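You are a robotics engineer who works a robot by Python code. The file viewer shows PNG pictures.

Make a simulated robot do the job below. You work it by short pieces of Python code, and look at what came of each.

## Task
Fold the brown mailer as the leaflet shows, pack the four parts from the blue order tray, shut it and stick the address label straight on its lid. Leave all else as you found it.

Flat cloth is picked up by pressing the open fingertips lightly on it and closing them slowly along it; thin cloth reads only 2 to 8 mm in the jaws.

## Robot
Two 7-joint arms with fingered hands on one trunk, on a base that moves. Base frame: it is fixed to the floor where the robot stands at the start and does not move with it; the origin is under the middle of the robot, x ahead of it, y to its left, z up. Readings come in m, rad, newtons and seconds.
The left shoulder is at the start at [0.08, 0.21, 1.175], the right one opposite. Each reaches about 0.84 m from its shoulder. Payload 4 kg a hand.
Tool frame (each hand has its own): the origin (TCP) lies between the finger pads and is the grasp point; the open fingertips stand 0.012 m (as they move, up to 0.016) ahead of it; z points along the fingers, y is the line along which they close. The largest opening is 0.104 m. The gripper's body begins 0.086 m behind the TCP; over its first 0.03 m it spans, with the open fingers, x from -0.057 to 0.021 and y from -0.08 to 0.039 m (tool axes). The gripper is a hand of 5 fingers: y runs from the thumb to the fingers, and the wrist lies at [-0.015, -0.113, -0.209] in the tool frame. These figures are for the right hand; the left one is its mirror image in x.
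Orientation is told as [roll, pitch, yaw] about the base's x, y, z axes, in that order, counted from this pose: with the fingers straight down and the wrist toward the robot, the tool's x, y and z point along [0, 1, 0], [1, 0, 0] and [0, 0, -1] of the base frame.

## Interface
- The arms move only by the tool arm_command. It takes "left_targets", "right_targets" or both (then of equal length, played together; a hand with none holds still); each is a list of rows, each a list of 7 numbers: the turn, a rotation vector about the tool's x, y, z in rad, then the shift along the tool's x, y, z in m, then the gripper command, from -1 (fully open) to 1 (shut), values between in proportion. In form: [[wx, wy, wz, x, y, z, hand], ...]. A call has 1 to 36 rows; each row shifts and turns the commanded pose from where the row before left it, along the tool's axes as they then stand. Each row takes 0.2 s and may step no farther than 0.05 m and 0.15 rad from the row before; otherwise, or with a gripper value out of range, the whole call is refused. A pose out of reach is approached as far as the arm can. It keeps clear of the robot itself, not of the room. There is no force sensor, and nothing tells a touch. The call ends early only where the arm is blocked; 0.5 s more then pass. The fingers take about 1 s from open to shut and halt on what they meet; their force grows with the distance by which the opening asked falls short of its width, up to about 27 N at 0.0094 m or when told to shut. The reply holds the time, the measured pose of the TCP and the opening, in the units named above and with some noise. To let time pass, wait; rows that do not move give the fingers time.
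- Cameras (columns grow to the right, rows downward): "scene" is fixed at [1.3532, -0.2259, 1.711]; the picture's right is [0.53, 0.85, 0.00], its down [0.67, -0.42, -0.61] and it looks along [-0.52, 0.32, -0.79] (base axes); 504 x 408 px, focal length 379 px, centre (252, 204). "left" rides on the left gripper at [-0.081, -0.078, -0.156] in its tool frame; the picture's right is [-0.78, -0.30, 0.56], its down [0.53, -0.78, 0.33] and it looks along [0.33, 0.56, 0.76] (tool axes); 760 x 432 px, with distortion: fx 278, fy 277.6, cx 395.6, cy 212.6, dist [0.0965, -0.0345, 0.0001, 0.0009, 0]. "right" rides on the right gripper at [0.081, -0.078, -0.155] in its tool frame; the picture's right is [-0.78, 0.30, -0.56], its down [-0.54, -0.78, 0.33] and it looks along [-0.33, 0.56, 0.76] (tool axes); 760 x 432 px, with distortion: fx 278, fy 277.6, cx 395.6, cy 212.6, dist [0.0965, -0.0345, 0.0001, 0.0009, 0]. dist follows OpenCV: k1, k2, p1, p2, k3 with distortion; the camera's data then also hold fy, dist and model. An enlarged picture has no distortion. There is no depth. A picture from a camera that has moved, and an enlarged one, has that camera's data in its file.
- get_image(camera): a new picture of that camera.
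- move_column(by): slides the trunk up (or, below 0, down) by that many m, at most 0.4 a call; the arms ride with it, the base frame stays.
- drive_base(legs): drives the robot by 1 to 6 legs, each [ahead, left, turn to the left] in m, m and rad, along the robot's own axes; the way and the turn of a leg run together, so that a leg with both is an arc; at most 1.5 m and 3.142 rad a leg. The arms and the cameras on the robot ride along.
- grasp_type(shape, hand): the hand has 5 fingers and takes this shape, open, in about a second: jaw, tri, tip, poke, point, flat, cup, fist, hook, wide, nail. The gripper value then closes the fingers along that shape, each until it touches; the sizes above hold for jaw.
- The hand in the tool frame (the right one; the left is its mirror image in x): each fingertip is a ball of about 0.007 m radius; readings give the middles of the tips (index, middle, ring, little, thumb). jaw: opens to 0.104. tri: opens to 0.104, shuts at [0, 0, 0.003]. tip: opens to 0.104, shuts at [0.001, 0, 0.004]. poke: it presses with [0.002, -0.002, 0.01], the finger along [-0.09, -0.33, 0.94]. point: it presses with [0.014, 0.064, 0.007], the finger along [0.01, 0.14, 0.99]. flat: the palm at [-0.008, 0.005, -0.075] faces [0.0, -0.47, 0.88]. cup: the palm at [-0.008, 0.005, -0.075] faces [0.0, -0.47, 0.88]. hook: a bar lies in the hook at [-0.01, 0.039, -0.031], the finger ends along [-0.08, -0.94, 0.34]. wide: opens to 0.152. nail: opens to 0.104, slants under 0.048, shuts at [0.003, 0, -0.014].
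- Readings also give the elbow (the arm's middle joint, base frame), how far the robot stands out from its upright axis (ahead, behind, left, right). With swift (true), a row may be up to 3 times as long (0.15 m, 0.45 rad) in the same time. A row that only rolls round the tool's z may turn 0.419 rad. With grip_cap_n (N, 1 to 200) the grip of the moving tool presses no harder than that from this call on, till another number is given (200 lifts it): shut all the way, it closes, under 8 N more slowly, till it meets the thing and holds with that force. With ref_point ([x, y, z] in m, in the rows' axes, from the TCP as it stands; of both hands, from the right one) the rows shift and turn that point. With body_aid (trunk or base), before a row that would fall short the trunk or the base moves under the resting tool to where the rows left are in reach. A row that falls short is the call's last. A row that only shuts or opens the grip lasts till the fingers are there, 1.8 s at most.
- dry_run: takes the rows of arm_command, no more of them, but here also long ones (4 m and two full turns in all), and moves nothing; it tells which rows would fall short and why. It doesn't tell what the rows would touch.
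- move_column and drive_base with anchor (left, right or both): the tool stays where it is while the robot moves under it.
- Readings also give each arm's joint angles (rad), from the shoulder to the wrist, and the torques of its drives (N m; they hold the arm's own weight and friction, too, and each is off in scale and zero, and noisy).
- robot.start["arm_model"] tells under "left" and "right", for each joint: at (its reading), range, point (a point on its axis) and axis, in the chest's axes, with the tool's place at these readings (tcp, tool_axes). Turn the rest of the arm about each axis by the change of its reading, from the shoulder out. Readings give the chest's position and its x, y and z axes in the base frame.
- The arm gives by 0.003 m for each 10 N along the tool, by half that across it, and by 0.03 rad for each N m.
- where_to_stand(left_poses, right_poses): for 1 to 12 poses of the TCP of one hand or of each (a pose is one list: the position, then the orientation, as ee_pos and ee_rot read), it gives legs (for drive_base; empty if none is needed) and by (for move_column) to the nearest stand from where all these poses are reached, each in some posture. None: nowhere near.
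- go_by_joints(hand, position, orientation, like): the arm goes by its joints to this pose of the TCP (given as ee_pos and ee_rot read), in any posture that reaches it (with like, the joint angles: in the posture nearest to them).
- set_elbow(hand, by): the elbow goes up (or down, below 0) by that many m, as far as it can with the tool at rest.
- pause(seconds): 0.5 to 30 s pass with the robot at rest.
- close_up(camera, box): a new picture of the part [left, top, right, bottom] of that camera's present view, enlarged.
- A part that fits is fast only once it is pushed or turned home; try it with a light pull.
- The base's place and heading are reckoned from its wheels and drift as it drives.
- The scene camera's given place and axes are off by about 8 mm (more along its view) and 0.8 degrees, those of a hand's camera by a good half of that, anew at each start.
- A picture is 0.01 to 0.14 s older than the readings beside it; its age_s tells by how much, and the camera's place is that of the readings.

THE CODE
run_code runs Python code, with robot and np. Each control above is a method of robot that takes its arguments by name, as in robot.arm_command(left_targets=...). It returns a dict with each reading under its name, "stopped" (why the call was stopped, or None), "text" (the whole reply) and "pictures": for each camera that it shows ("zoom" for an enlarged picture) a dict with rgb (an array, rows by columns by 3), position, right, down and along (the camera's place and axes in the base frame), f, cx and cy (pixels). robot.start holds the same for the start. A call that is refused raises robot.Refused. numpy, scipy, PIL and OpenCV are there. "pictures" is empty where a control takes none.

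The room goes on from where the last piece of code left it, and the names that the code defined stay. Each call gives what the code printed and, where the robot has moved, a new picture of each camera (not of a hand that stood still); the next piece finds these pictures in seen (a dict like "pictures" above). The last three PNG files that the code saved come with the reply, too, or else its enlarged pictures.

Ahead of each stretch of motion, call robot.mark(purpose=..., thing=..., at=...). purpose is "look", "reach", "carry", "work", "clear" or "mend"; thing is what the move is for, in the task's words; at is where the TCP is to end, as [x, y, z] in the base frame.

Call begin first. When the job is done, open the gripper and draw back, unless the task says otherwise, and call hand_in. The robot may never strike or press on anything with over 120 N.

Request:
begin()

```text
The code runs in /workdir/runs/start0.
time: 0.0
left_ee_pos: [0.5056, 0.311, 1.1434]
left_ee_rot: [-0.003, 0.001, 0.001]
left_finger_gap: 0.104
left_shape: jaw
left_fingertips: [[-0.0057, 0.0585, 0.0026], [0.0109, 0.0583, 0.0038], [0.028, 0.0603, -0.0002], [0.044, 0.0571, -0.0189], [-0.0002, -0.059, 0.0021]]
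left_joint angles: [0.792, 1.351, -0.531, 1.667, 0.918, -2.014, 0.323]
left_joint torques: [-0.57, 12.82, 2.65, 0.85, -0.21, 1.15, -0.02]
left_elbow: [0.2718, 0.4252, 1.093]
right_ee_pos: [0.4803, -0.1151, 1.1049]
right_ee_rot: [-0.001, 0.002, 0.0]
right_finger_gap: 0.1037
right_shape: jaw
right_fingertips: [[0.0063, 0.0582, 0.003], [-0.0117, 0.0585, 0.0046], [-0.0279, 0.0592, -0.0005], [-0.043, 0.0568, -0.0194], [0.0003, -0.0597, 0.0022]]
right_joint angles: [-0.815, 1.246, 0.621, 1.866, -0.923, -2.014, -0.461]
right_joint torques: [-0.81, 11.74, -3.5, 2.03, 0.3, 0.7, -0.02]
right_elbow: [0.2632, 0.0001, 1.064]
trunk travel left (down, up): [-0.55, 0.29]
robot x, y, heading: [-0.0003, 0.0004, -0.002]
stands out: [0.581, 0.27, 0.497, 0.3]
chest position: [0.0033, 0.0006, 1.1753]
chest axes: [[1.0, 0.0, -0.0027], [0.0, 1.0, -0.0013], [0.0027, 0.0013, 1.0]]
at 0 s; pictures: scene, right, left
```

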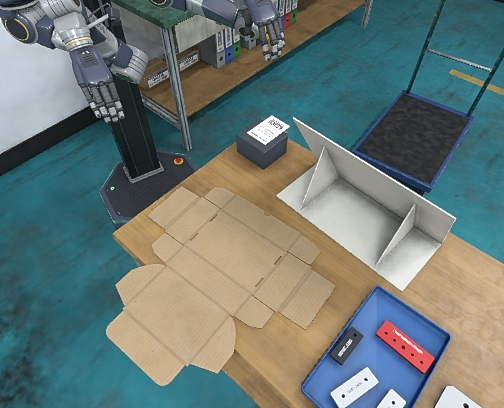

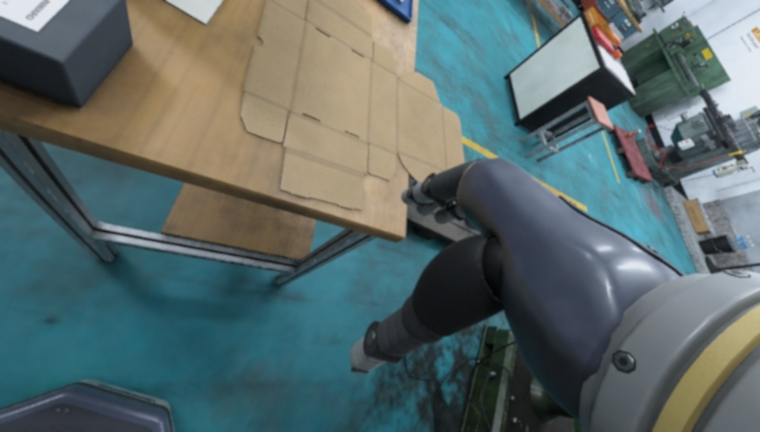

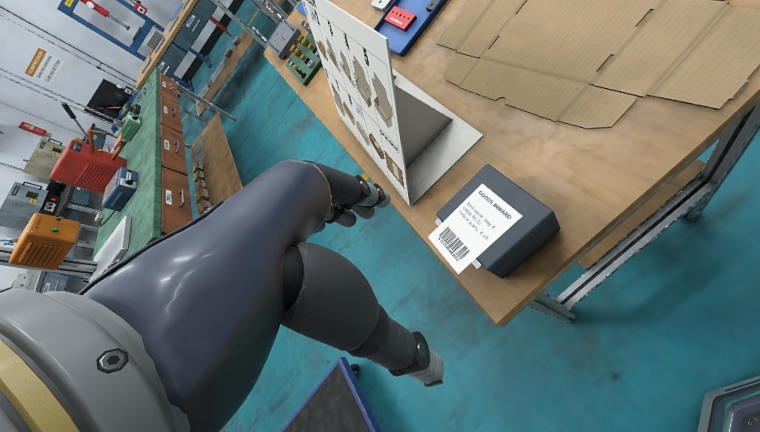

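```python
import json, os
from PIL import Image
print(robot.start.keys())
print(json.dumps(robot.start['arm_model'],default=lambda o:o.tolist()))
for k,p in robot.start['pictures'].items():
    print(k,{a:(b if a!='rgb' else b.shape) for a,b in p.items()})
r=robot.close_up(camera='left',box=[290,0,440,220]); Image.fromarray(r['pictures']['zoom']['rgb']).save('a.png')
print(r['text'])
r=robot.close_up(camera='scene',box=[95,170,345,400]); Image.fromarray(r['pictures']['zoom']['rgb']).save('b.png')
r=robot.close_up(camera='scene',box=[290,270,504,408]); Image.fromarray(r['pictures']['zoom']['rgb']).save('c.png')
```

```text
dict_keys(['stopped', 'text', 'time', 'left_ee_pos', 'left_ee_rot', 'left_finger_gap', 'left_shape', 'left_fingertips', 'left_joint angles', 'left_joint torques', 'left_elbow', 'right_ee_pos', 'right_ee_rot', 'right_finger_gap', 'right_shape', 'right_fingertips', 'right_joint angles', 'right_joint torques', 'right_elbow', 'trunk travel left (down, up)', 'robot x, y, heading', 'stands out', 'chest position', 'chest axes', 'pictures', 'arm_model'])
{"left": {"at": [0.79273, 1.35001, -0.52988, 1.66731, 0.91717, -2.01481, 0.32219], "range": [[-1.8675, 1.8675], [-1.15192, 2.16421], [-2.56563, 2.56563], [0.03491, 2.56563], [-2.86234, 2.86234], [-2.00713, 2.00713], [-3.00197, 3.00197]], "point": [[0.0767, 0.2084, 0.0706], [0.0768, 0.2085, 0.0006], [0.1385, 0.2711, -0.0189], [0.2727, 0.4215, -0.0811], [0.2986, 0.3805, 0.0041], [0.3847, 0.3219, 0.1795], [0.427, 0.322, 0.1238]], "axis": [[-0.0027, -0.0013, 1.0], [0.7123, -0.7019, 0.001], [-0.6855, -0.6953, 0.2162], [0.5383, -0.6838, -0.4926], [-0.4219, 0.2872, -0.8599], [-0.2519, -0.9483, -0.1932], [-0.6053, -0.0014, 0.796]], "slides": [false, false, false, false, false, false, false], "tcp": [0.499, 0.3073, -0.0293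], "tool_axes": [[-0.0002, 1.0, 0.0016], [1.0, 0.0002, 0.0043], [0.0043, 0.0016, -1.0]]}, "right": {"at": [-0.8142, 1.24704, 0.62151, 1.86541, -0.92258, -2.01446, -0.46164], "range": [[-1.8675, 1.8675], [-1.15192, 2.16421], [-2.56563, 2.56563], [0.03491, 2.56563], [-2.86234, 2.86234], [-2.00713, 2.00713], [-3.00197, 3.00197]], "point": [[0.0767, -0.2116, 0.07], [0.0768, -0.2115, 0.0], [0.1355, -0.1494, -0.0284], [0.2603, -0.0003, -0.1101], [0.2812, -0.051, -0.0288], [0.3596, -0.1334, 0.1406], [0.4019, -0.1333, 0.0849]], "axis": [[0.0027, 0.0013, -1.0], [0.7272, -0.6864, 0.0011], [0.6516, 0.6899, -0.3155], [0.4656, -0.692, -0.5517], [0.3839, -0.4037, 0.8304], [-0.3546, -0.8949, -0.2711], [0.6052, 0.0014, -0.7961]], "slides": [false, false, false, false, false, false, false], "tcp": [0.4739, -0.118, -0.0681], "tool_axes": [[0.0, 1.0, 0.0017], [1.0, 0.0, 0.0042], [0.0042, 0.0017, -1.0]]}}
scene {'position': array([ 1.3532, -0.2259,  1.711 ]), 'right': array([0.5277, 0.8494, 0.    ]), 'down': array([ 0.6715, -0.4172, -0.6124]), 'along': array([-0.5202,  0.3232, -0.7905]), 'f': 378.8, 'cx': 252.0, 'cy': 204.0, 'age_s': 0.098, 'rgb': (408, 504, 3)}
right {'position': array([ 0.4031, -0.0336,  1.2597]), 'right': array([ 0.2972, -0.775 ,  0.5576]), 'down': array([-0.7766, -0.536 , -0.3311]), 'along': array([ 0.5555, -0.3346, -0.7612]), 'f': 278.0, 'cx': 395.6, 'cy': 212.6, 'fy': 277.6, 'dist': array([ 0.0965, -0.0345,  0.0001,  0.0009,  0.    ]), 'model': 'radial', 'age_s': 0.044, 'rgb': (432, 760, 3)}
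left {'position': array([0.4283, 0.2286, 1.2973]), 'right': array([-0.2974, -0.7765, -0.5555]), 'down': array([-0.7771,  0.535 , -0.3316]), 'along': array([ 0.5546,  0.3331, -0.7624]), 'f': 278.0, 'cx': 395.6, 'cy': 212.6, 'fy': 277.6, 'dist': array([ 0.0965, -0.0345,  0.0001,  0.0009,  0.    ]), 'model': 'radial', 'age_s': 0.019, 'rgb': (432, 760, 3)}
2.05 times; it has an f, cx and cy of its own
at 0 s; pictures: a.png, b.png, c.png
```

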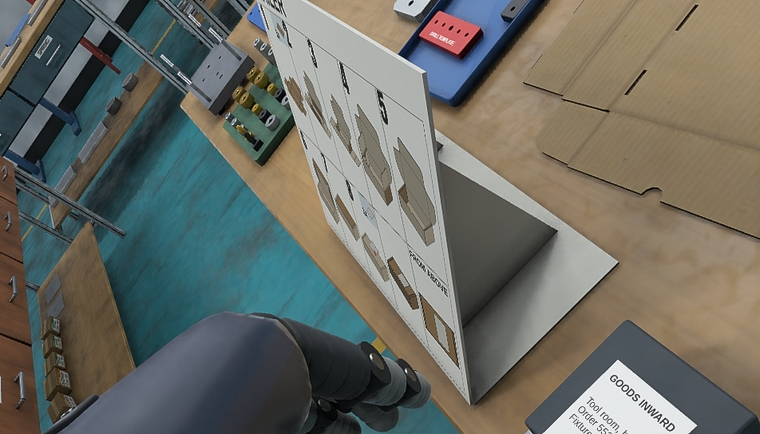

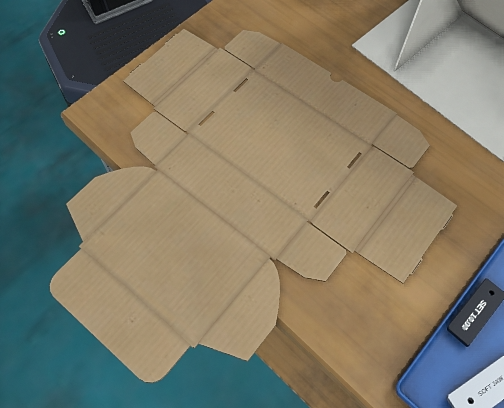

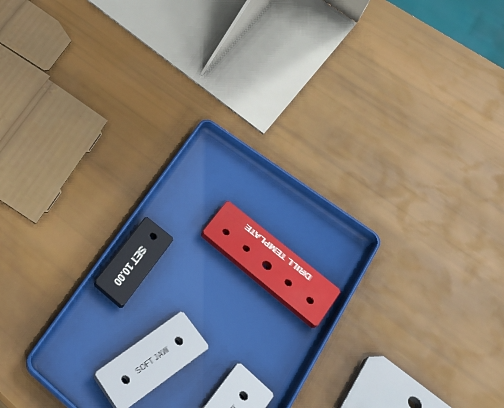

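```python
import cv2
from scipy.spatial.transform import Rotation as Rot
S0=robot.start['pictures']
def ray(p,u,v):
    if 'dist' in p and p.get('dist') is not None:
        K=np.array([[p['f'],0,p['cx']],[0,p.get('fy',p['f']),p['cy']],[0,0,1]])
        x,y=cv2.undistortPointsIter(np.array([[[u,v]]],float),K,np.array(p['dist']),None,None,(3,100,1e-9))[0,0]
    else:
        x,y=(u-p['cx'])/p['f'],(v-p['cy'])/p.get('fy',p['f'])
    d=x*np.array(p['right'])+y*np.array(p['down'])+np.array(p['along'])
    return d/np.linalg.norm(d)
def onz(p,u,v,z):
    d=ray(p,u,v);o=np.array(p['position']);return o+d*(z-o[2])/d[2]
def proj(p,P):
    P=np.asarray(P,float);d=P-np.array(p['position'])
    Z=d@np.array(p['along']);x=d@np.array(p['right'])/Z;y=d@np.array(p['down'])/Z
    if 'dist' in p and p.get('dist') is not None:
        k1,k2,p1,p2,k3=p['dist'];r2=x*x+y*y;g=1+k1*r2+k2*r2*r2+k3*r2**3
        x,y=x*g+2*p1*x*y+p2*(r2+2*x*x),y*g+p1*(r2+2*y*y)+2*p2*x*y
        x=np.where(r2>3.2,1e4,x)
    x=np.where(Z<=0,1e4,x)
    return np.stack([p['f']*x+p['cx'],p.get('fy',p['f'])*y+p['cy']],-1)
def tri(*obs):
    A=np.zeros((3,3));b=np.zeros(3);L=[]
    for p,u,v in obs:
        d=ray(p,u,v);M=np.eye(3)-np.outer(d,d);A+=M;b+=M@np.array(p['position']);L.append((M,np.array(p['position'])))
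    X=np.linalg.solve(A,b);return X,[round(float(np.linalg.norm(M@(X-o))),4) for M,o in L]
def rect(p,O,U,V,w,h,res):
    a,b=np.meshgrid(np.arange(int(w/res))*res,np.arange(int(h/res))*res)
    P=np.array(O)+a[...,None]*np.array(U)+b[...,None]*np.array(V)
    uv=proj(p,P).astype(np.float32)
    return cv2.remap(p['rgb'],uv[...,0],uv[...,1],cv2.INTER_CUBIC)
def zoom(cam,box,name=None):
    p=robot.close_up(camera=cam,box=[int(b) for b in box])['pictures']['zoom']
    if name: Image.fromarray(p['rgb']).save(name)
    return p
np.set_printoptions(precision=4,suppress=True)
sc,L,R=S0['scene'],S0['left'],S0['right']
print('table corner near-right',tri((sc,113,234),(R,403,238)))
print('leaflet base corner',tri((sc,277,196),(L,483,135),(R,207,23)))
print('leaflet top corner',tri((sc,294,117),(L,388,39)))
print('blank corner',tri((sc,181,186),(R,280,189),(L,720,108)))
print('blank corner2',tri((sc,148,216),(R,360,209)))
print('table left corner',onz(L,499,325,.75))
z1=zoom('left',[300,0,430,75],'a.png')
z2=zoom('left',[300,65,430,140],'b.png')
z3=zoom('left',[310,130,440,210],'c.png')
print({a:(b if a!='rgb' else b.shape) for a,b in z1.items()})
```

```text
table corner near-right (array([ 0.6681, -0.2495,  0.842 ]), [0.0014, 0.0014])
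leaflet base corner (array([0.7966, 0.2016, 0.845 ]), [0.0044, 0.0048, 0.0031])
leaflet top corner (array([0.7856, 0.2425, 1.1111]), [0.0044, 0.0044])
blank corner (array([ 0.6133, -0.0208,  0.8488]), [0.0039, 0.0026, 0.0048])
blank corner2 (array([ 0.6661, -0.1457,  0.8473]), [0.0017, 0.0017])
table left corner [0.4983 0.36   0.75  ]
{'position': array([0.4283, 0.2286, 1.2973]), 'right': array([-0.2974, -0.7765, -0.5555]), 'down': array([-0.7771,  0.535 , -0.3316]), 'along': array([ 0.5546,  0.3331, -0.7624]), 'f': 1667.8, 'cx': 558.3, 'cy': 1231.8, 'age_s': 0.019, 'rgb': (434, 760, 3)}
at 0 s; pictures: a.png, b.png, c.png
```

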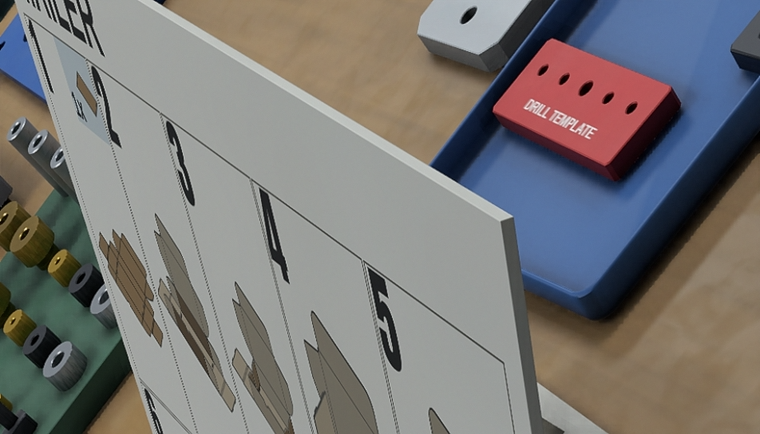

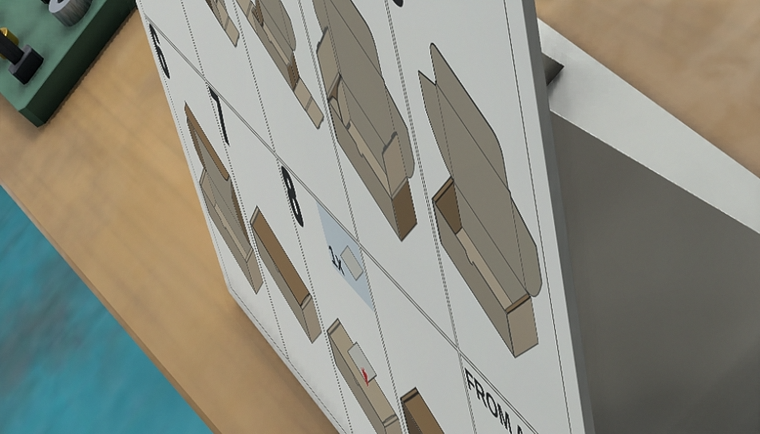

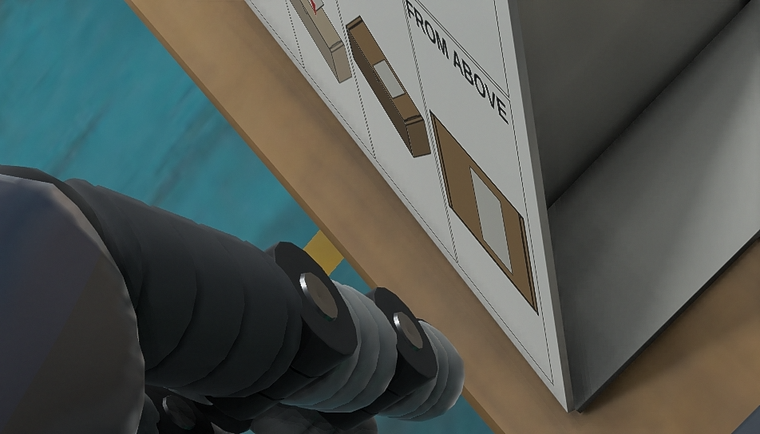

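```python
ZT=0.843
A=onz(z3,570,411,ZT); print('bottom near',A)
B=onz(z2,228,288,ZT); print('bottom far',B)
print(onz(sc,456,219,1.111),onz(sc,294,117,1.111), onz(sc,443,243,ZT), onz(sc,402,291,ZT))
T=np.array(z1['position'])+ray(z1,501,220)*np.linalg.norm(np.array([0.7856,0.2425,1.111])-z1['position']);print(T)
U=(A-B)/np.linalg.norm(A-B); V=A-T; V-= (V@U)*U; h=np.linalg.norm(V); V/=h
w=np.linalg.norm(A-B);print(w,h,U,V)
O=B-V*h-U*0.01-V*0.005
zs=[]
for bx in [[295,0,420,70],[300,60,425,130],[310,110,435,180],[320,140,445,210]]:
    zs.append(zoom('left',bx))
res=0.00025
out=None
for z in zs:
    im=rect(z,O,U,V,w+0.02,h+0.01,res)
    zz=dict(z);zz['rgb']=np.full_like(z['rgb'],255);m=rect(zz,O,U,V,w+0.02,h+0.01,res)[...,0]==255
    m=cv2.erode(m.astype(np.uint8),np.ones((5,5)))>0
    if out is None: out=im
    else: out[m]=im[m]
Image.fromarray(out).save('a.png');print(out.shape)
top=rect(sc,[0.5,0.5,ZT],[1,0,0],[0,-1,0],1.0,1.0,0.001);Image.fromarray(top).save('b.png')
```

```text
bottom near [0.7521 0.3908 0.843 ]
bottom far [1.1752 0.4858 0.843 ]
[1.199  0.3368 1.111 ] [0.7845 0.2479 1.111 ] [1.1651 0.4946 0.843 ] [1.2068 0.2996 0.843 ]
[0.7854 0.2407 1.1105]
0.43361631240966353 0.3085024963946008 [-0.9757 -0.2191  0.    ] [-0.1092  0.4862 -0.867 ]
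(1274, 1814, 3)
at 0 s; pictures: a.png, b.png
```

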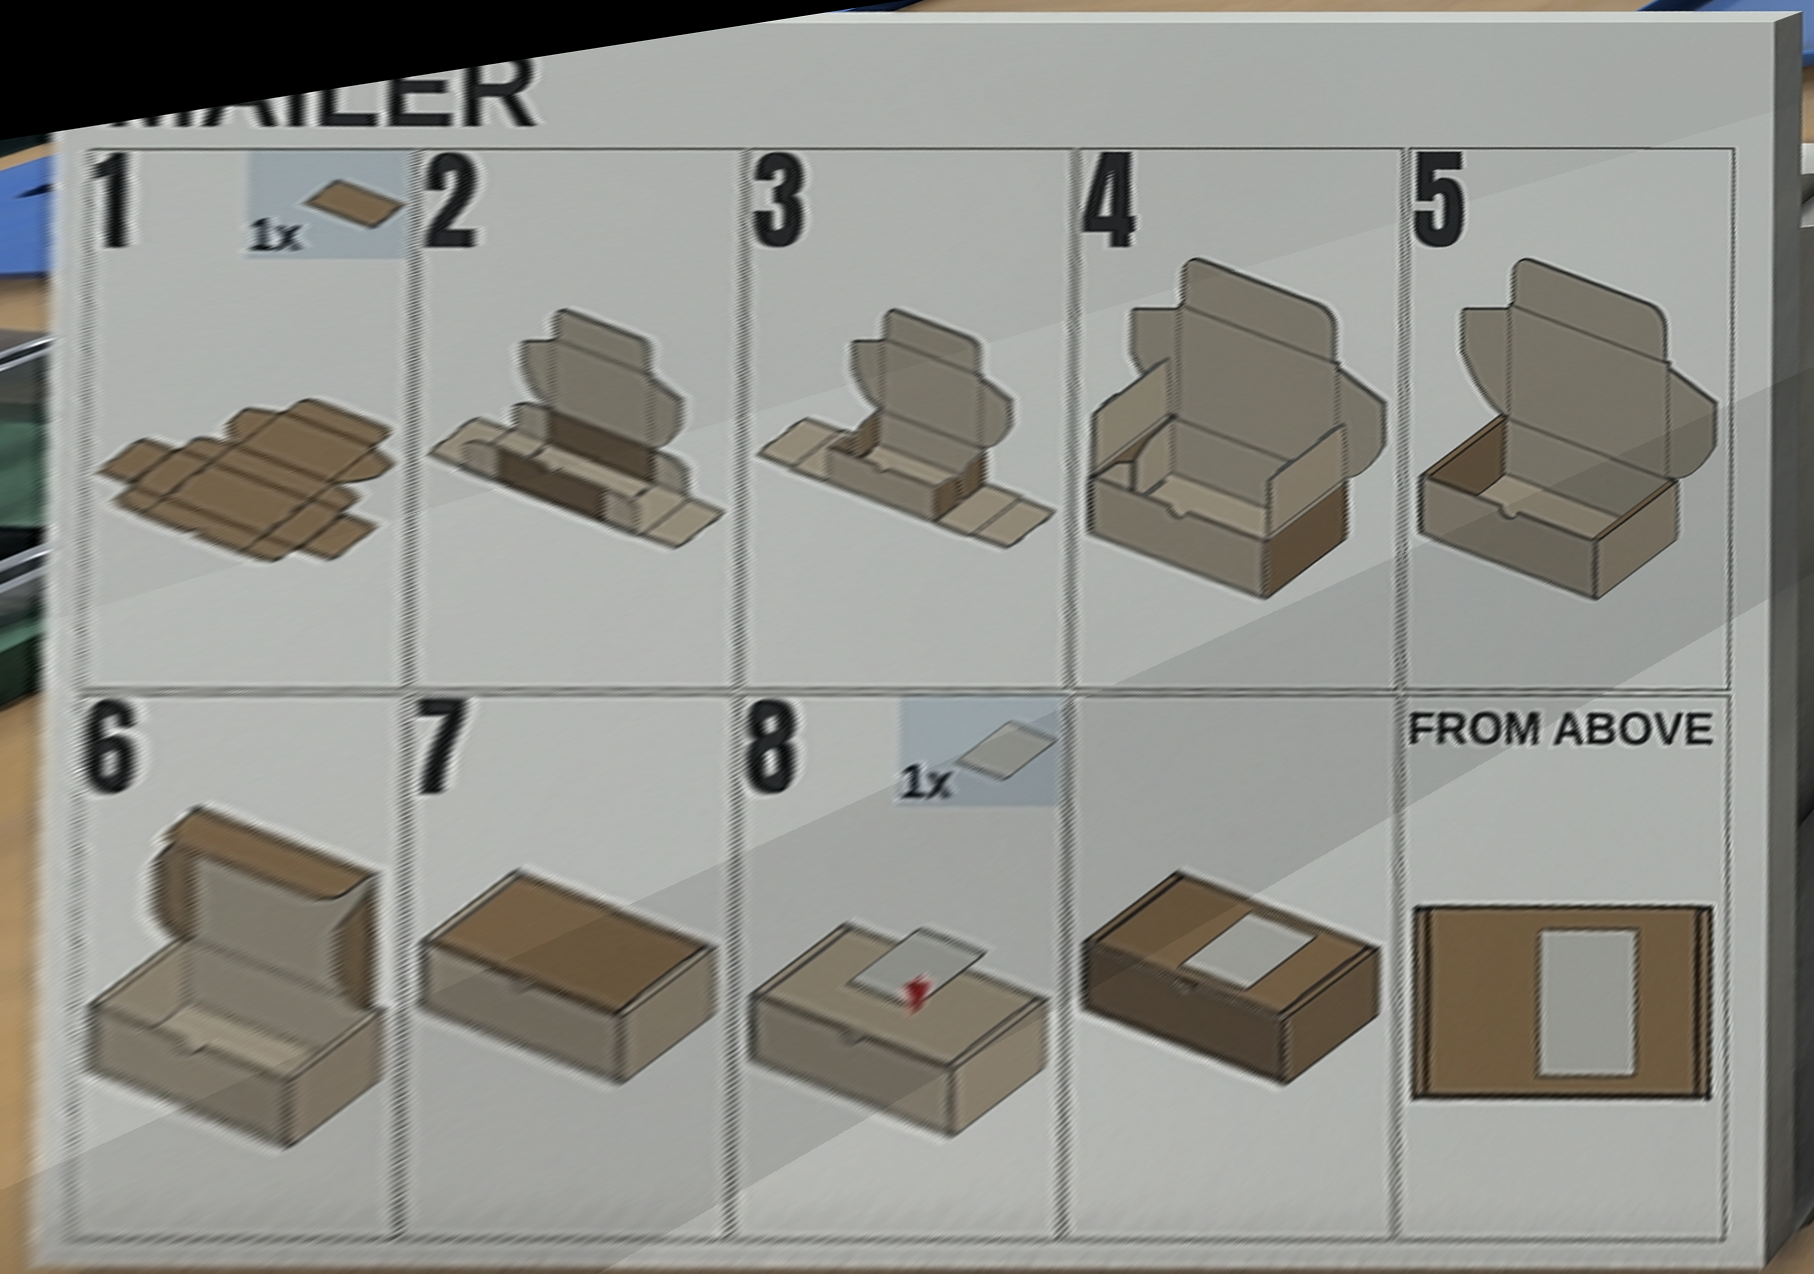

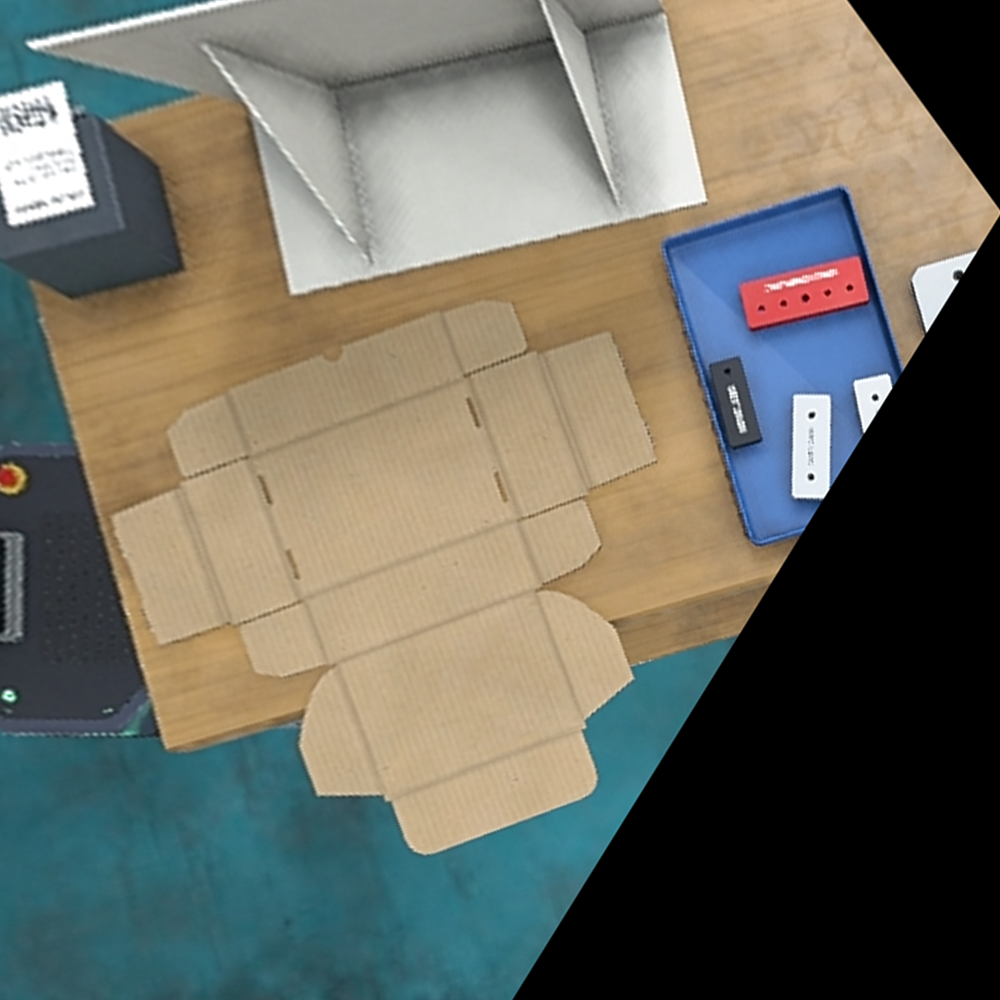

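```python
Image.fromarray(out).save('leaflet.png')
def mosaic(zs,O,U,V,w,h,res):
    out=None
    for z in zs:
        im=rect(z,O,U,V,w,h,res)
        zz=dict(z);zz['rgb']=np.full_like(z['rgb'],255);m=rect(zz,O,U,V,w,h,res)[...,0]==255
        m=cv2.erode(m.astype(np.uint8),np.ones((5,5)))>0
        if out is None: out=im
        else: out[m]=im[m]
    return out
zsS=[zoom('scene',[x,y,x+84,y+68]) for x in range(95,300,58) for y in range(176,345,50)]
th=np.radians(20.3);ux=np.array([np.cos(th),np.sin(th),0]);uy=np.array([-np.sin(th),np.cos(th),0])
C0=np.array([0.885,0.012,0.846])
im=mosaic(zsS,C0-0.3*ux+0.18*uy,ux,-uy,0.6,0.58,0.0004);Image.fromarray(im).save('a.png')
zr1=zoom('right',[230,90,400,220],'b.png')
zl1=zoom('left',[560,30,760,140],'c.png')
```

```text
at 0 s; pictures: a.png, b.png, c.png
```

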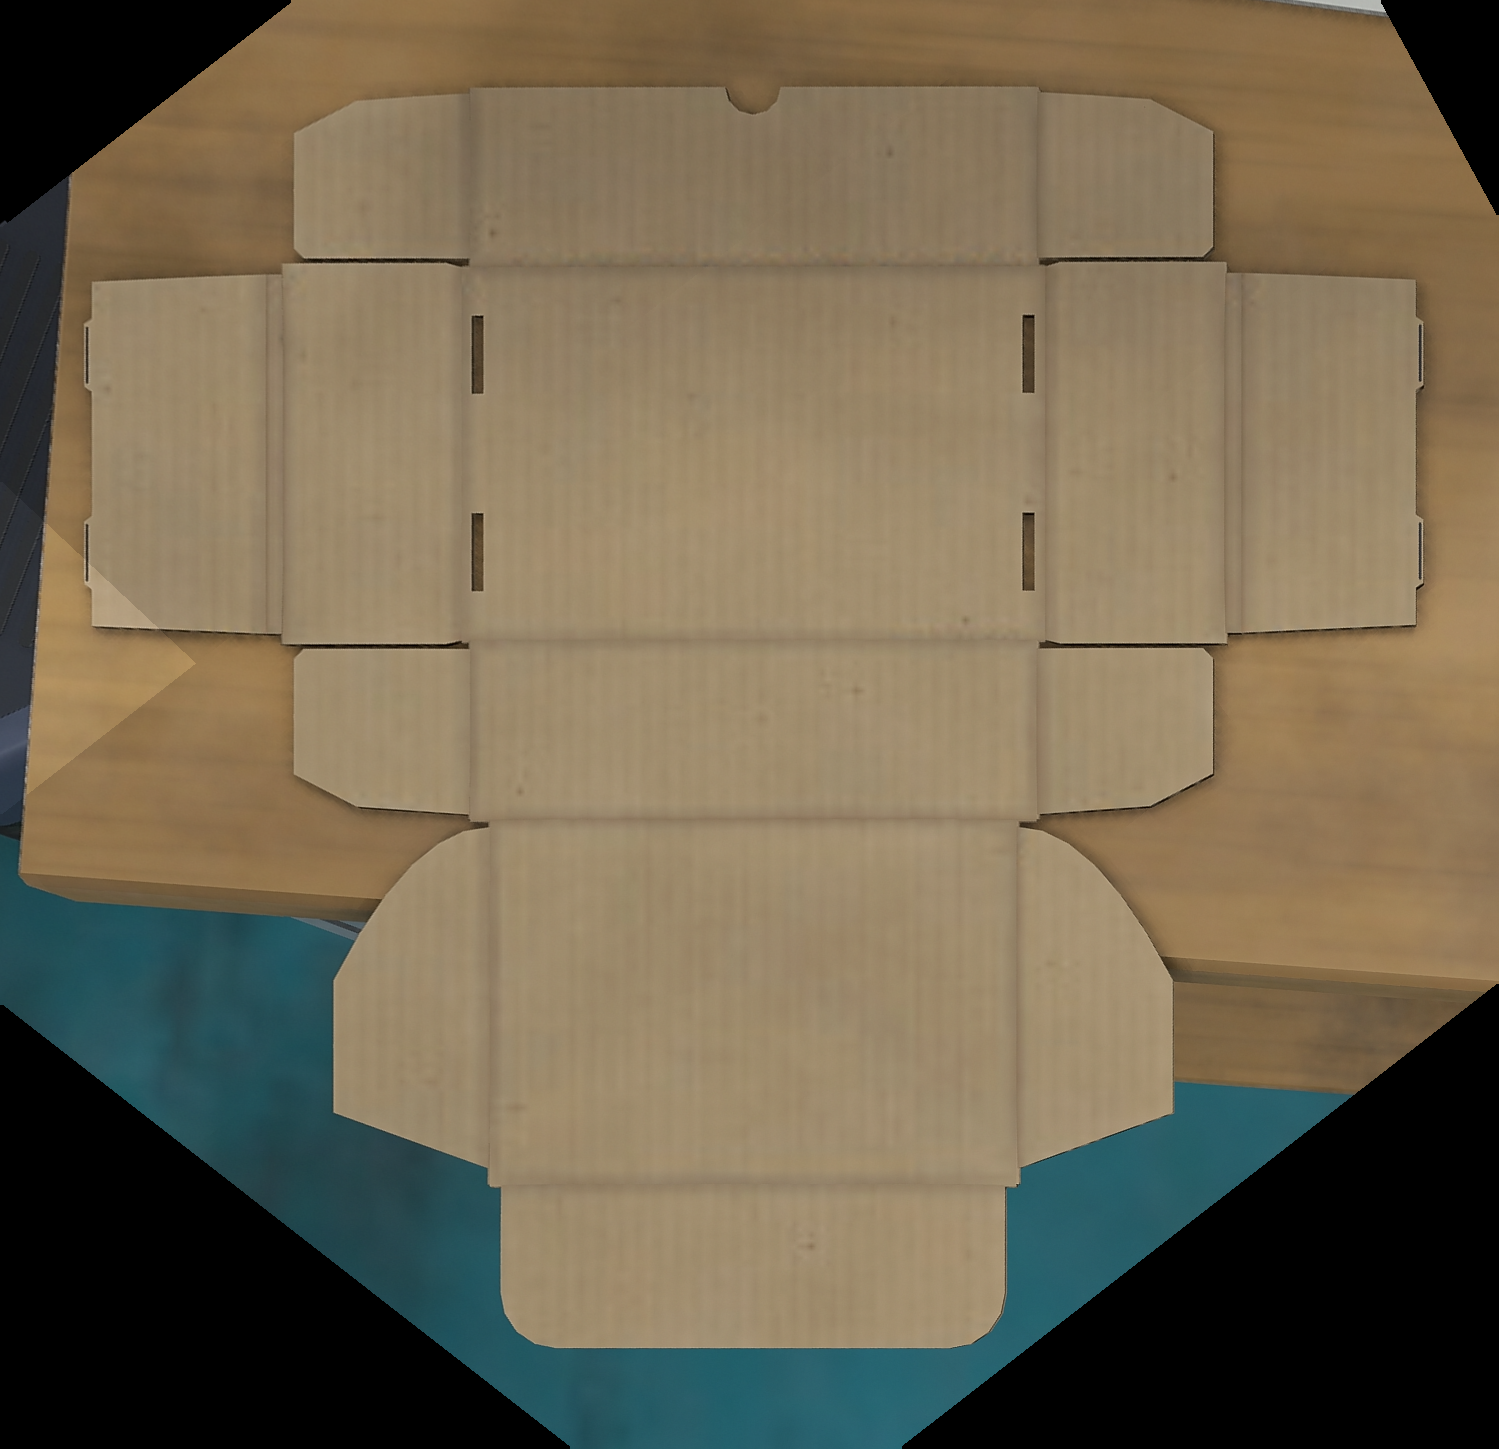

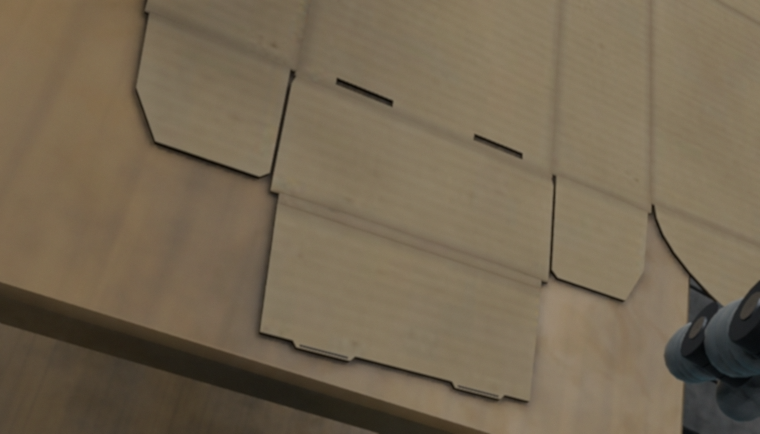

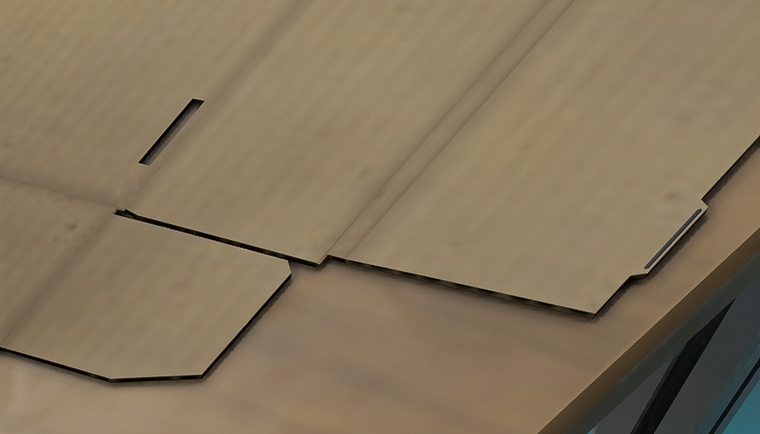

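```python
def tile(ps,name,cols=2):
    ims=[p['rgb'] if isinstance(p,dict) else p for p in ps]
    H=max(i.shape[0] for i in ims);W=max(i.shape[1] for i in ims)
    rows=(len(ims)+cols-1)//cols
    o=np.zeros((H*rows,W*cols,3),np.uint8)
    for k,i in enumerate(ims): o[(k//cols)*H:(k//cols)*H+i.shape[0],(k%cols)*W:(k%cols)*W+i.shape[1]]=i
    Image.fromarray(o).save(name)
h1=zoom('scene',[20,0,180,130]);h2=zoom('scene',[200,0,300,80]);h3=zoom('scene',[80,100,230,230]);h4=zoom('scene',[220,100,310,175])
tile([h1,h2,h3,h4],'a.png')
g1=zoom('right',[150,160,450,330]);g2=zoom('left',[400,150,620,290]);g3=zoom('right',[310,140,520,390]);g4=zoom('left',[480,120,760,340])
tile([g1,g2,g3,g4],'b.png')
```

```text
at 0 s; pictures: a.png, b.png
```

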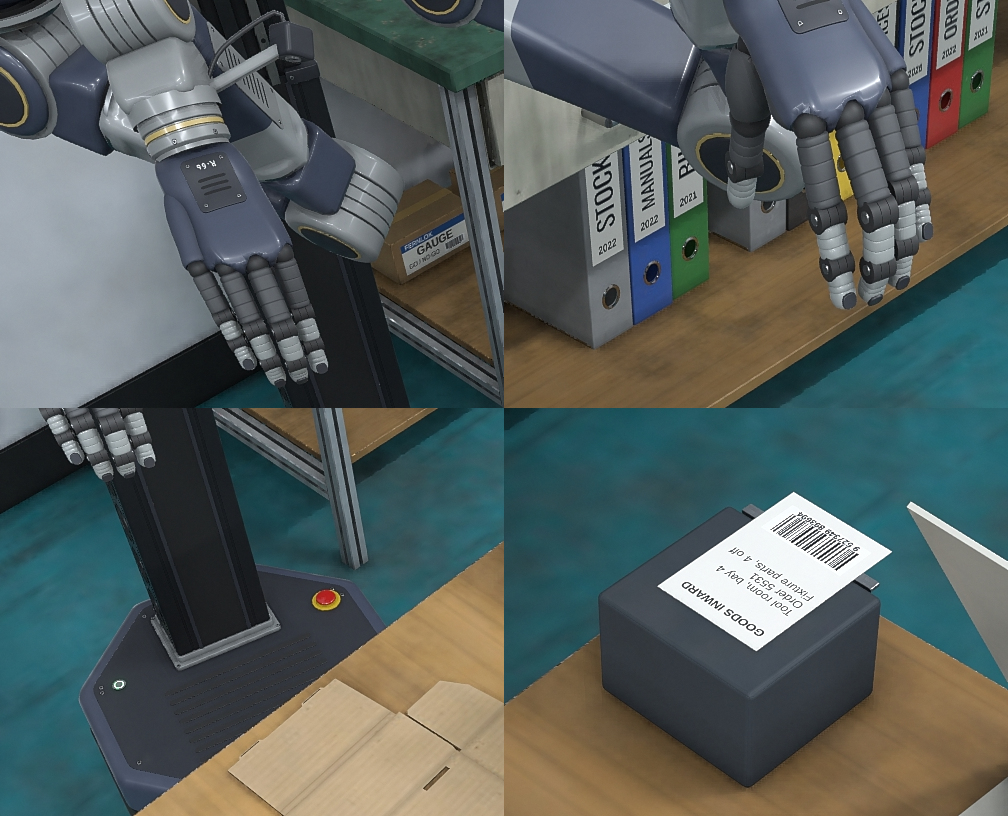

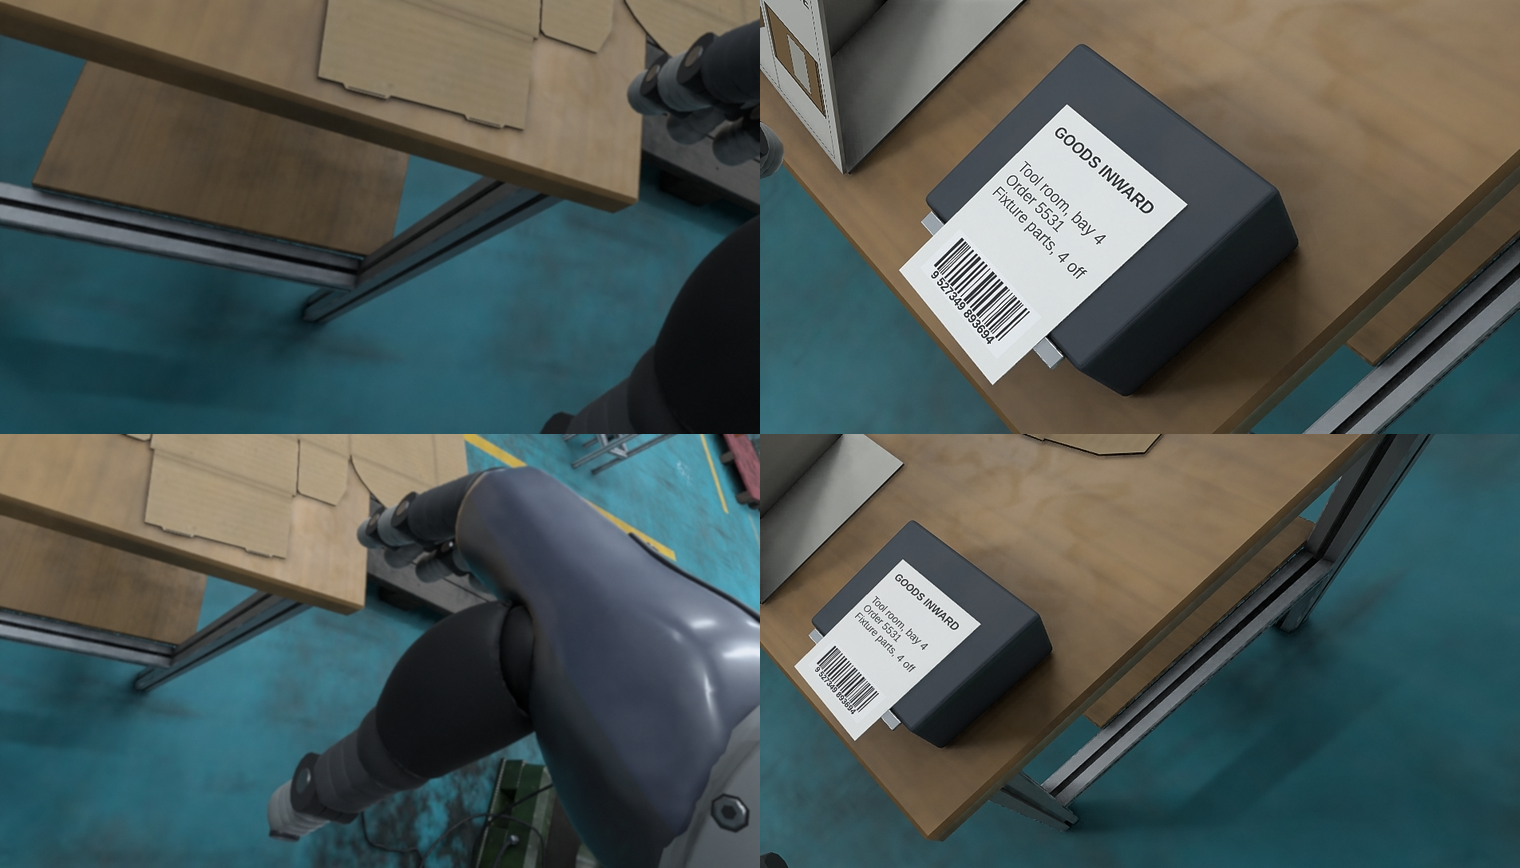

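```python
print('leg foot R',onz(g1,315,322,0),onz(g1,303,310,0),'left leg foot',onz(g4,310,828-434,0), onz(g4,535,632-434,0))
print('table corner R',onz(g1,638,197,ZT),'edge',onz(g1,5,3,ZT),onz(g1,645,40,ZT),'left corner',onz(g4,172,840-434,ZT),onz(g4,5,660-434,ZT),onz(g4,600,2,ZT))
print('scene edge',onz(sc,113,234,ZT),onz(sc,262,408,ZT),onz(sc,236,143,ZT))
for z in (0.2,0.25,0.3):
  print(z,[onz(h3,u,v-408,z) for u,v in [(80,700),(135,600),(350,580),(140,800)]], [onz(h3,u,v-408,z) for u,v in [(180,655),(268,622),(158,618)]])
top=rect(R,[-0.4,0.5,0.25],[1,0,0],[0,-1,0],1.0,1.0,0.002)
top2=rect(L,[-0.4,0.5,0.25],[1,0,0],[0,-1,0],1.0,1.0,0.002)
top3=rect(sc,[-0.4,0.5,0.25],[1,0,0],[0,-1,0],1.0,1.0,0.002)
tile([top,top2,top3],'a.png',3)
fl=[rect(p,[-0.5,1.2,0],[1,0,0],[0,-1,0],3.0,3.0,0.006) for p in (R,L,sc)]
tile(fl,'b.png',3)
```

```text
leg foot R [ 0.6734 -0.2124  0.    ] [ 0.6818 -0.1863  0.    ] left leg foot [0.5152 0.2948 0.    ] [ 0.6567 -0.1967  0.    ]
table corner R [ 0.6734 -0.2542  0.843 ] edge [0.5623 0.1152 0.843 ] [ 0.8074 -0.2131  0.843 ] left corner [0.4858 0.3387 0.843 ] [0.6917 0.408  0.843 ] [ 0.5958 -0.0247  0.843 ]
scene edge [ 0.6697 -0.2482  0.843 ] [ 1.2411 -0.1322  0.843 ] [0.537  0.2188 0.843 ]
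0.2 [array([-0.1154, -0.2359,  0.2   ]), array([-0.2875, -0.0808,  0.2   ]), array([-0.1324,  0.2627,  0.2   ]), array([ 0.1287, -0.221 ,  0.2   ])] [array([-0.1226, -0.0604,  0.2   ]), array([-0.1147,  0.0971,  0.2   ]), array([-0.2245, -0.0617,  0.2   ])]
0.25 [array([-0.0668, -0.2356,  0.25  ]), array([-0.2332, -0.0856,  0.25  ]), array([-0.0833,  0.2466,  0.25  ]), array([ 0.1692, -0.2212,  0.25  ])] [array([-0.0738, -0.0658,  0.25  ]), array([-0.0661,  0.0864,  0.25  ]), array([-0.1723, -0.0671,  0.25  ])]
0.3 [array([-0.0182, -0.2352,  0.3   ]), array([-0.1789, -0.0904,  0.3   ]), array([-0.0341,  0.2304,  0.3   ]), array([ 0.2098, -0.2213,  0.3   ])] [array([-0.0249, -0.0713,  0.3   ]), array([-0.0176,  0.0757,  0.3   ]), array([-0.1201, -0.0726,  0.3   ])]
at 0 s; pictures: a.png, b.png
```

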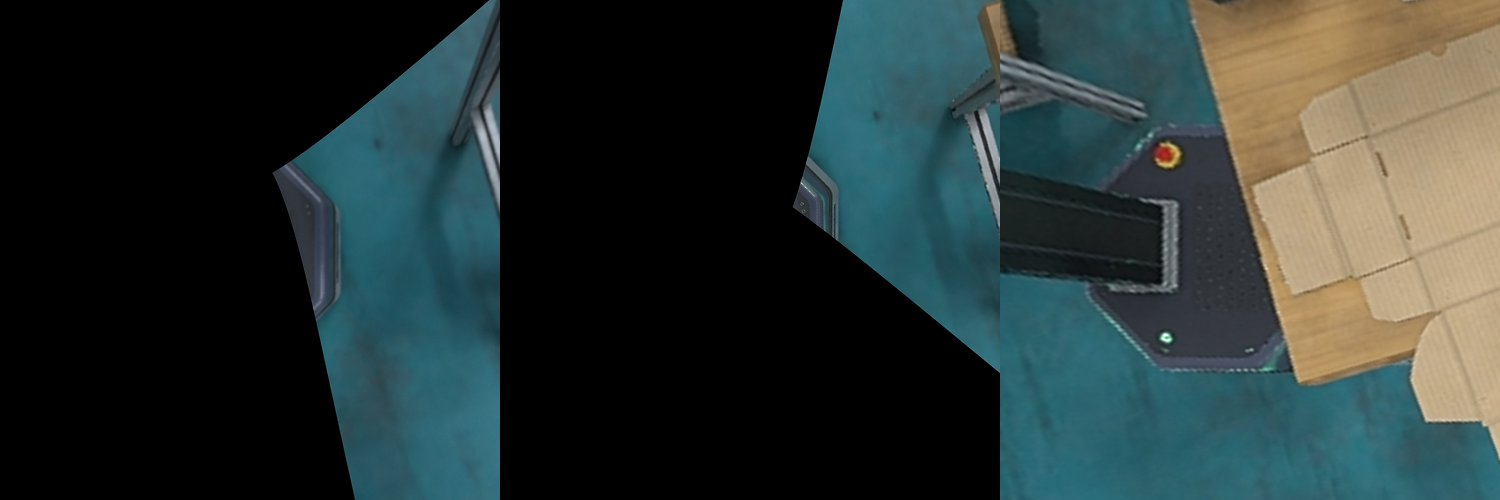

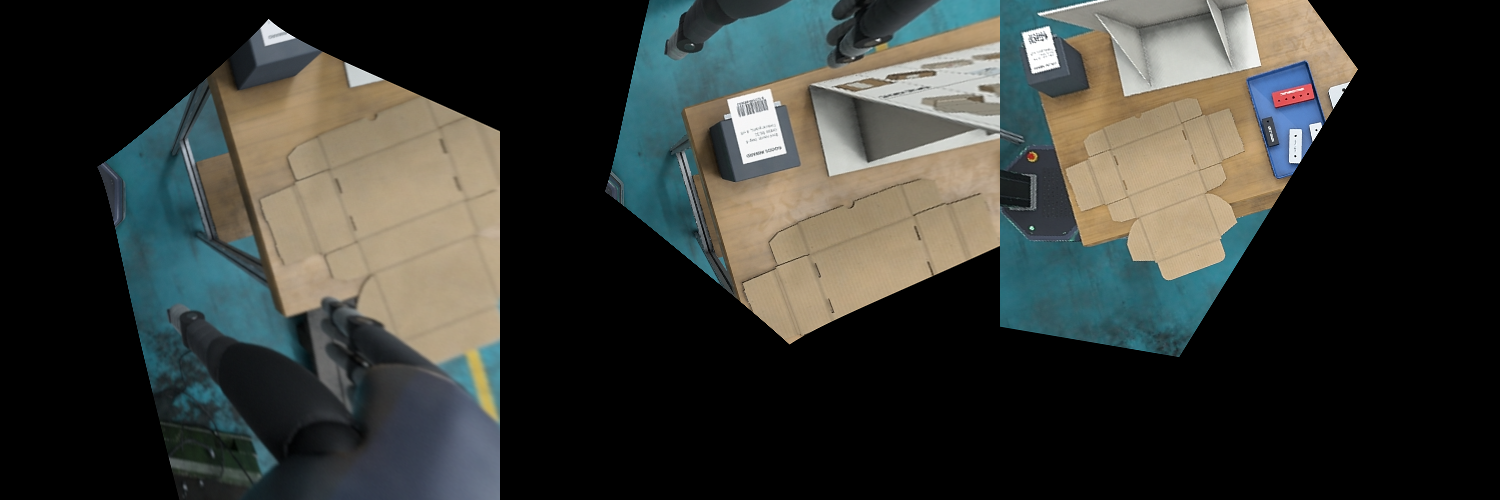

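```python
R0=np.array([[0,1,0],[1,0,0],[0,0,-1.]]).T
def rpy2R(r): return Rot.from_euler('xyz',r).as_matrix()@R0
def R2rpy(M): return Rot.from_matrix(M@R0.T).as_euler('xyz')
AM=robot.start['arm_model']
def _rot(ax,a):
    x,y,z=ax;c=np.cos(a);s=np.sin(a);C=1-c
    return np.array([[c+x*x*C,x*y*C-z*s,x*z*C+y*s],[y*x*C+z*s,c+y*y*C,y*z*C-x*s],[z*x*C-y*s,z*y*C+x*s,c+z*z*C]])
AMn={h:{k:np.array(v,float) for k,v in AM[h].items()} for h in ('left','right')}
for h in AMn: AMn[h]['axis']/=np.linalg.norm(AMn[h]['axis'],axis=1)[:,None]
def fk(h,q):
    m=AMn[h];Rc=np.eye(3);t=np.zeros(3);P=[];A=[]
    for i in range(7):
        p=Rc@m['point'][i]+t;a=Rc@m['axis'][i];P.append(p);A.append(a)
        Ri=_rot(a,q[i]-m['at'][i]);Rc=Ri@Rc;t=Ri@(t-p)+p
    return Rc@m['tcp']+t,Rc@m['tool_axes'].T,np.array(P),np.array(A)
st=robot.start
def totool(P,h,s): return rpy2R(s[h+'_ee_rot']).T@(np.array(P)-s[h+'_ee_pos'])
# hand joints, right hand: scene zoom h1 and own camera g3
for n,a,b in [('idx PIP',(313,330),(440,475-434+35)),('idx DIP',(319,352),(400,520-434)),('idx tip',(321,368),(367,530-434))]:
    X,e=tri((h1,*a),(g3,*b));print(n,totool(X,'right',st),e)
tips=np.array(st['right_fingertips'])@rpy2R(st['right_ee_rot']).T+st['right_ee_pos']
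print(proj(h1,tips),proj(g3,tips))
tipsL=np.array(st['left_fingertips'])@rpy2R(st['left_ee_rot']).T+st['left_ee_pos']
print(proj(h2,tipsL))
a1=zoom('right',[380,190,520,270]);a2=zoom('right',[400,300,620,432]);a3=zoom('right',[440,0,760,290]);a4=zoom('left',[290,150,460,400])
tile([a1,a2,a3,a4],'a.png')
```

```text
idx PIP [ 0.0052  0.0628 -0.0298] [0.0084, 0.0084]
idx DIP [ 0.0066  0.0651 -0.0091] [0.0055, 0.0055]
idx tip [0.0079 0.0639 0.0083] [0.0017, 0.0017]
[[312.5142 359.3484]
 [291.2493 368.9286]
 [269.5775 371.3601]
 [241.8319 356.88  ]
 [256.9889 284.0353]] [[370.2429 100.1832]
 [398.0039 122.6475]
 [431.1411 136.5285]
 [483.7917 145.165 ]
 [285.6352 387.1839]]
[[326.4866 284.6777]
 [351.7662 277.722 ]
 [380.2343 263.633 ]
 [403.2205 220.3269]
 [222.7168 184.949 ]]
at 0 s; pictures: a.png
```

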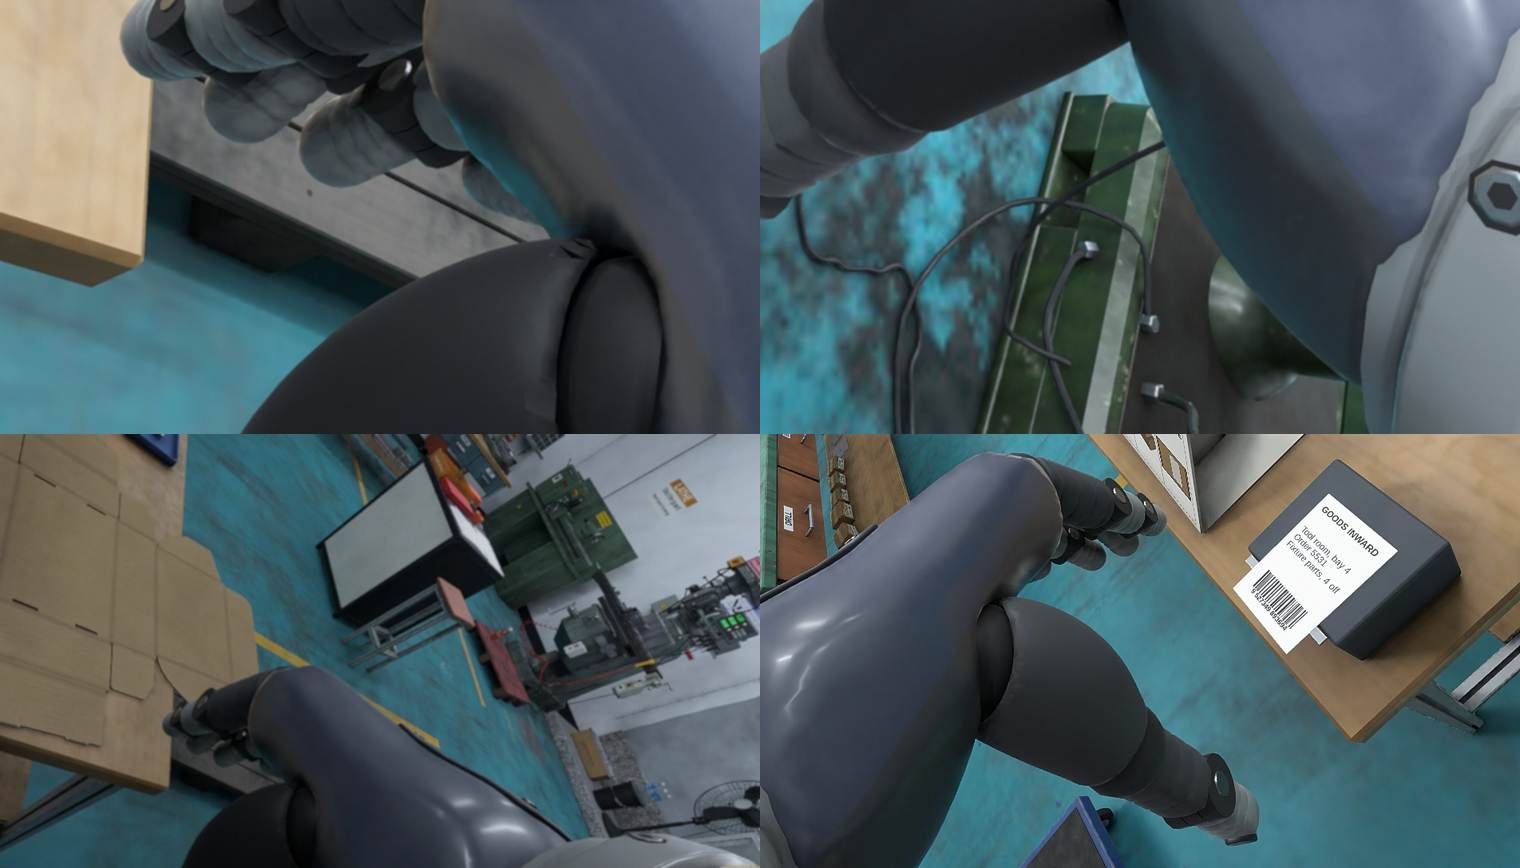

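```python
from scipy.optimize import least_squares
TH=0.002
# template key points (px in scene mosaic, 0.4mm/px)
KP=np.array([(478,316),(478,393),(478,513),(478,590),(1028,316),(1028,393),(1028,513),(1028,590),(294,132),(356,100),(294,774),(356,807),(92,282),(92,626),(283,263),(283,644),(753,113),(1214,132),(1152,100),(1214,774),(1416,280),(1416,626),(1226,263),(1226,644),(470,820),(1038,820),(470,88),(1038,88),(333,980),(1173,1113)],float)
Om=C0-0.3*ux+0.18*uy
tmpl=mosaic(zsS,Om,ux,-uy,0.6,0.58,0.0004)
zsL=[zoom('left',[x,y,x+130,y+74]) for x in (430,530,630) for y in (0,60)]
zsR=[zoom('right',[x,y,x+130,y+74]) for x in (235,345) for y in (0,50,100,145)]
mL=mosaic(zsL,Om,ux,-uy,0.6,0.58,0.0004);mR=mosaic(zsR,Om,ux,-uy,0.6,0.58,0.0004)
def feat(im):
    f=im.astype(np.float32);g=(f[...,2]+1)/(f[...,0]+1)*150+f.mean(2)*0.7
    return cv2.GaussianBlur(g,(0,0),2)-cv2.GaussianBlur(g,(0,0),14)
tile([mL[:1000],mR[:1000]],'a.png',1)
print(robot.dry_run(right_targets=[[0,0,0.1,0.05,0,0,-1]]))
```

```text
{'stopped': None, 'text': 'every row is in reach\nright fingertips at the last pose, as now bent (base frame): [[0.537, -0.066, 1.102], [0.536, -0.083, 1.101], [0.535, -0.1, 1.105], [0.531, -0.115, 1.124], [0.42, -0.06, 1.103]]', 'every row is in reach': '', 'right fingertips at the last pose, as now bent (base frame)': [[0.537, -0.066, 1.102], [0.536, -0.083, 1.101], [0.535, -0.1, 1.105], [0.531, -0.115, 1.124], [0.42, -0.06, 1.103]], 'pictures': {}}
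at 0 s; pictures: scene, a.png
```

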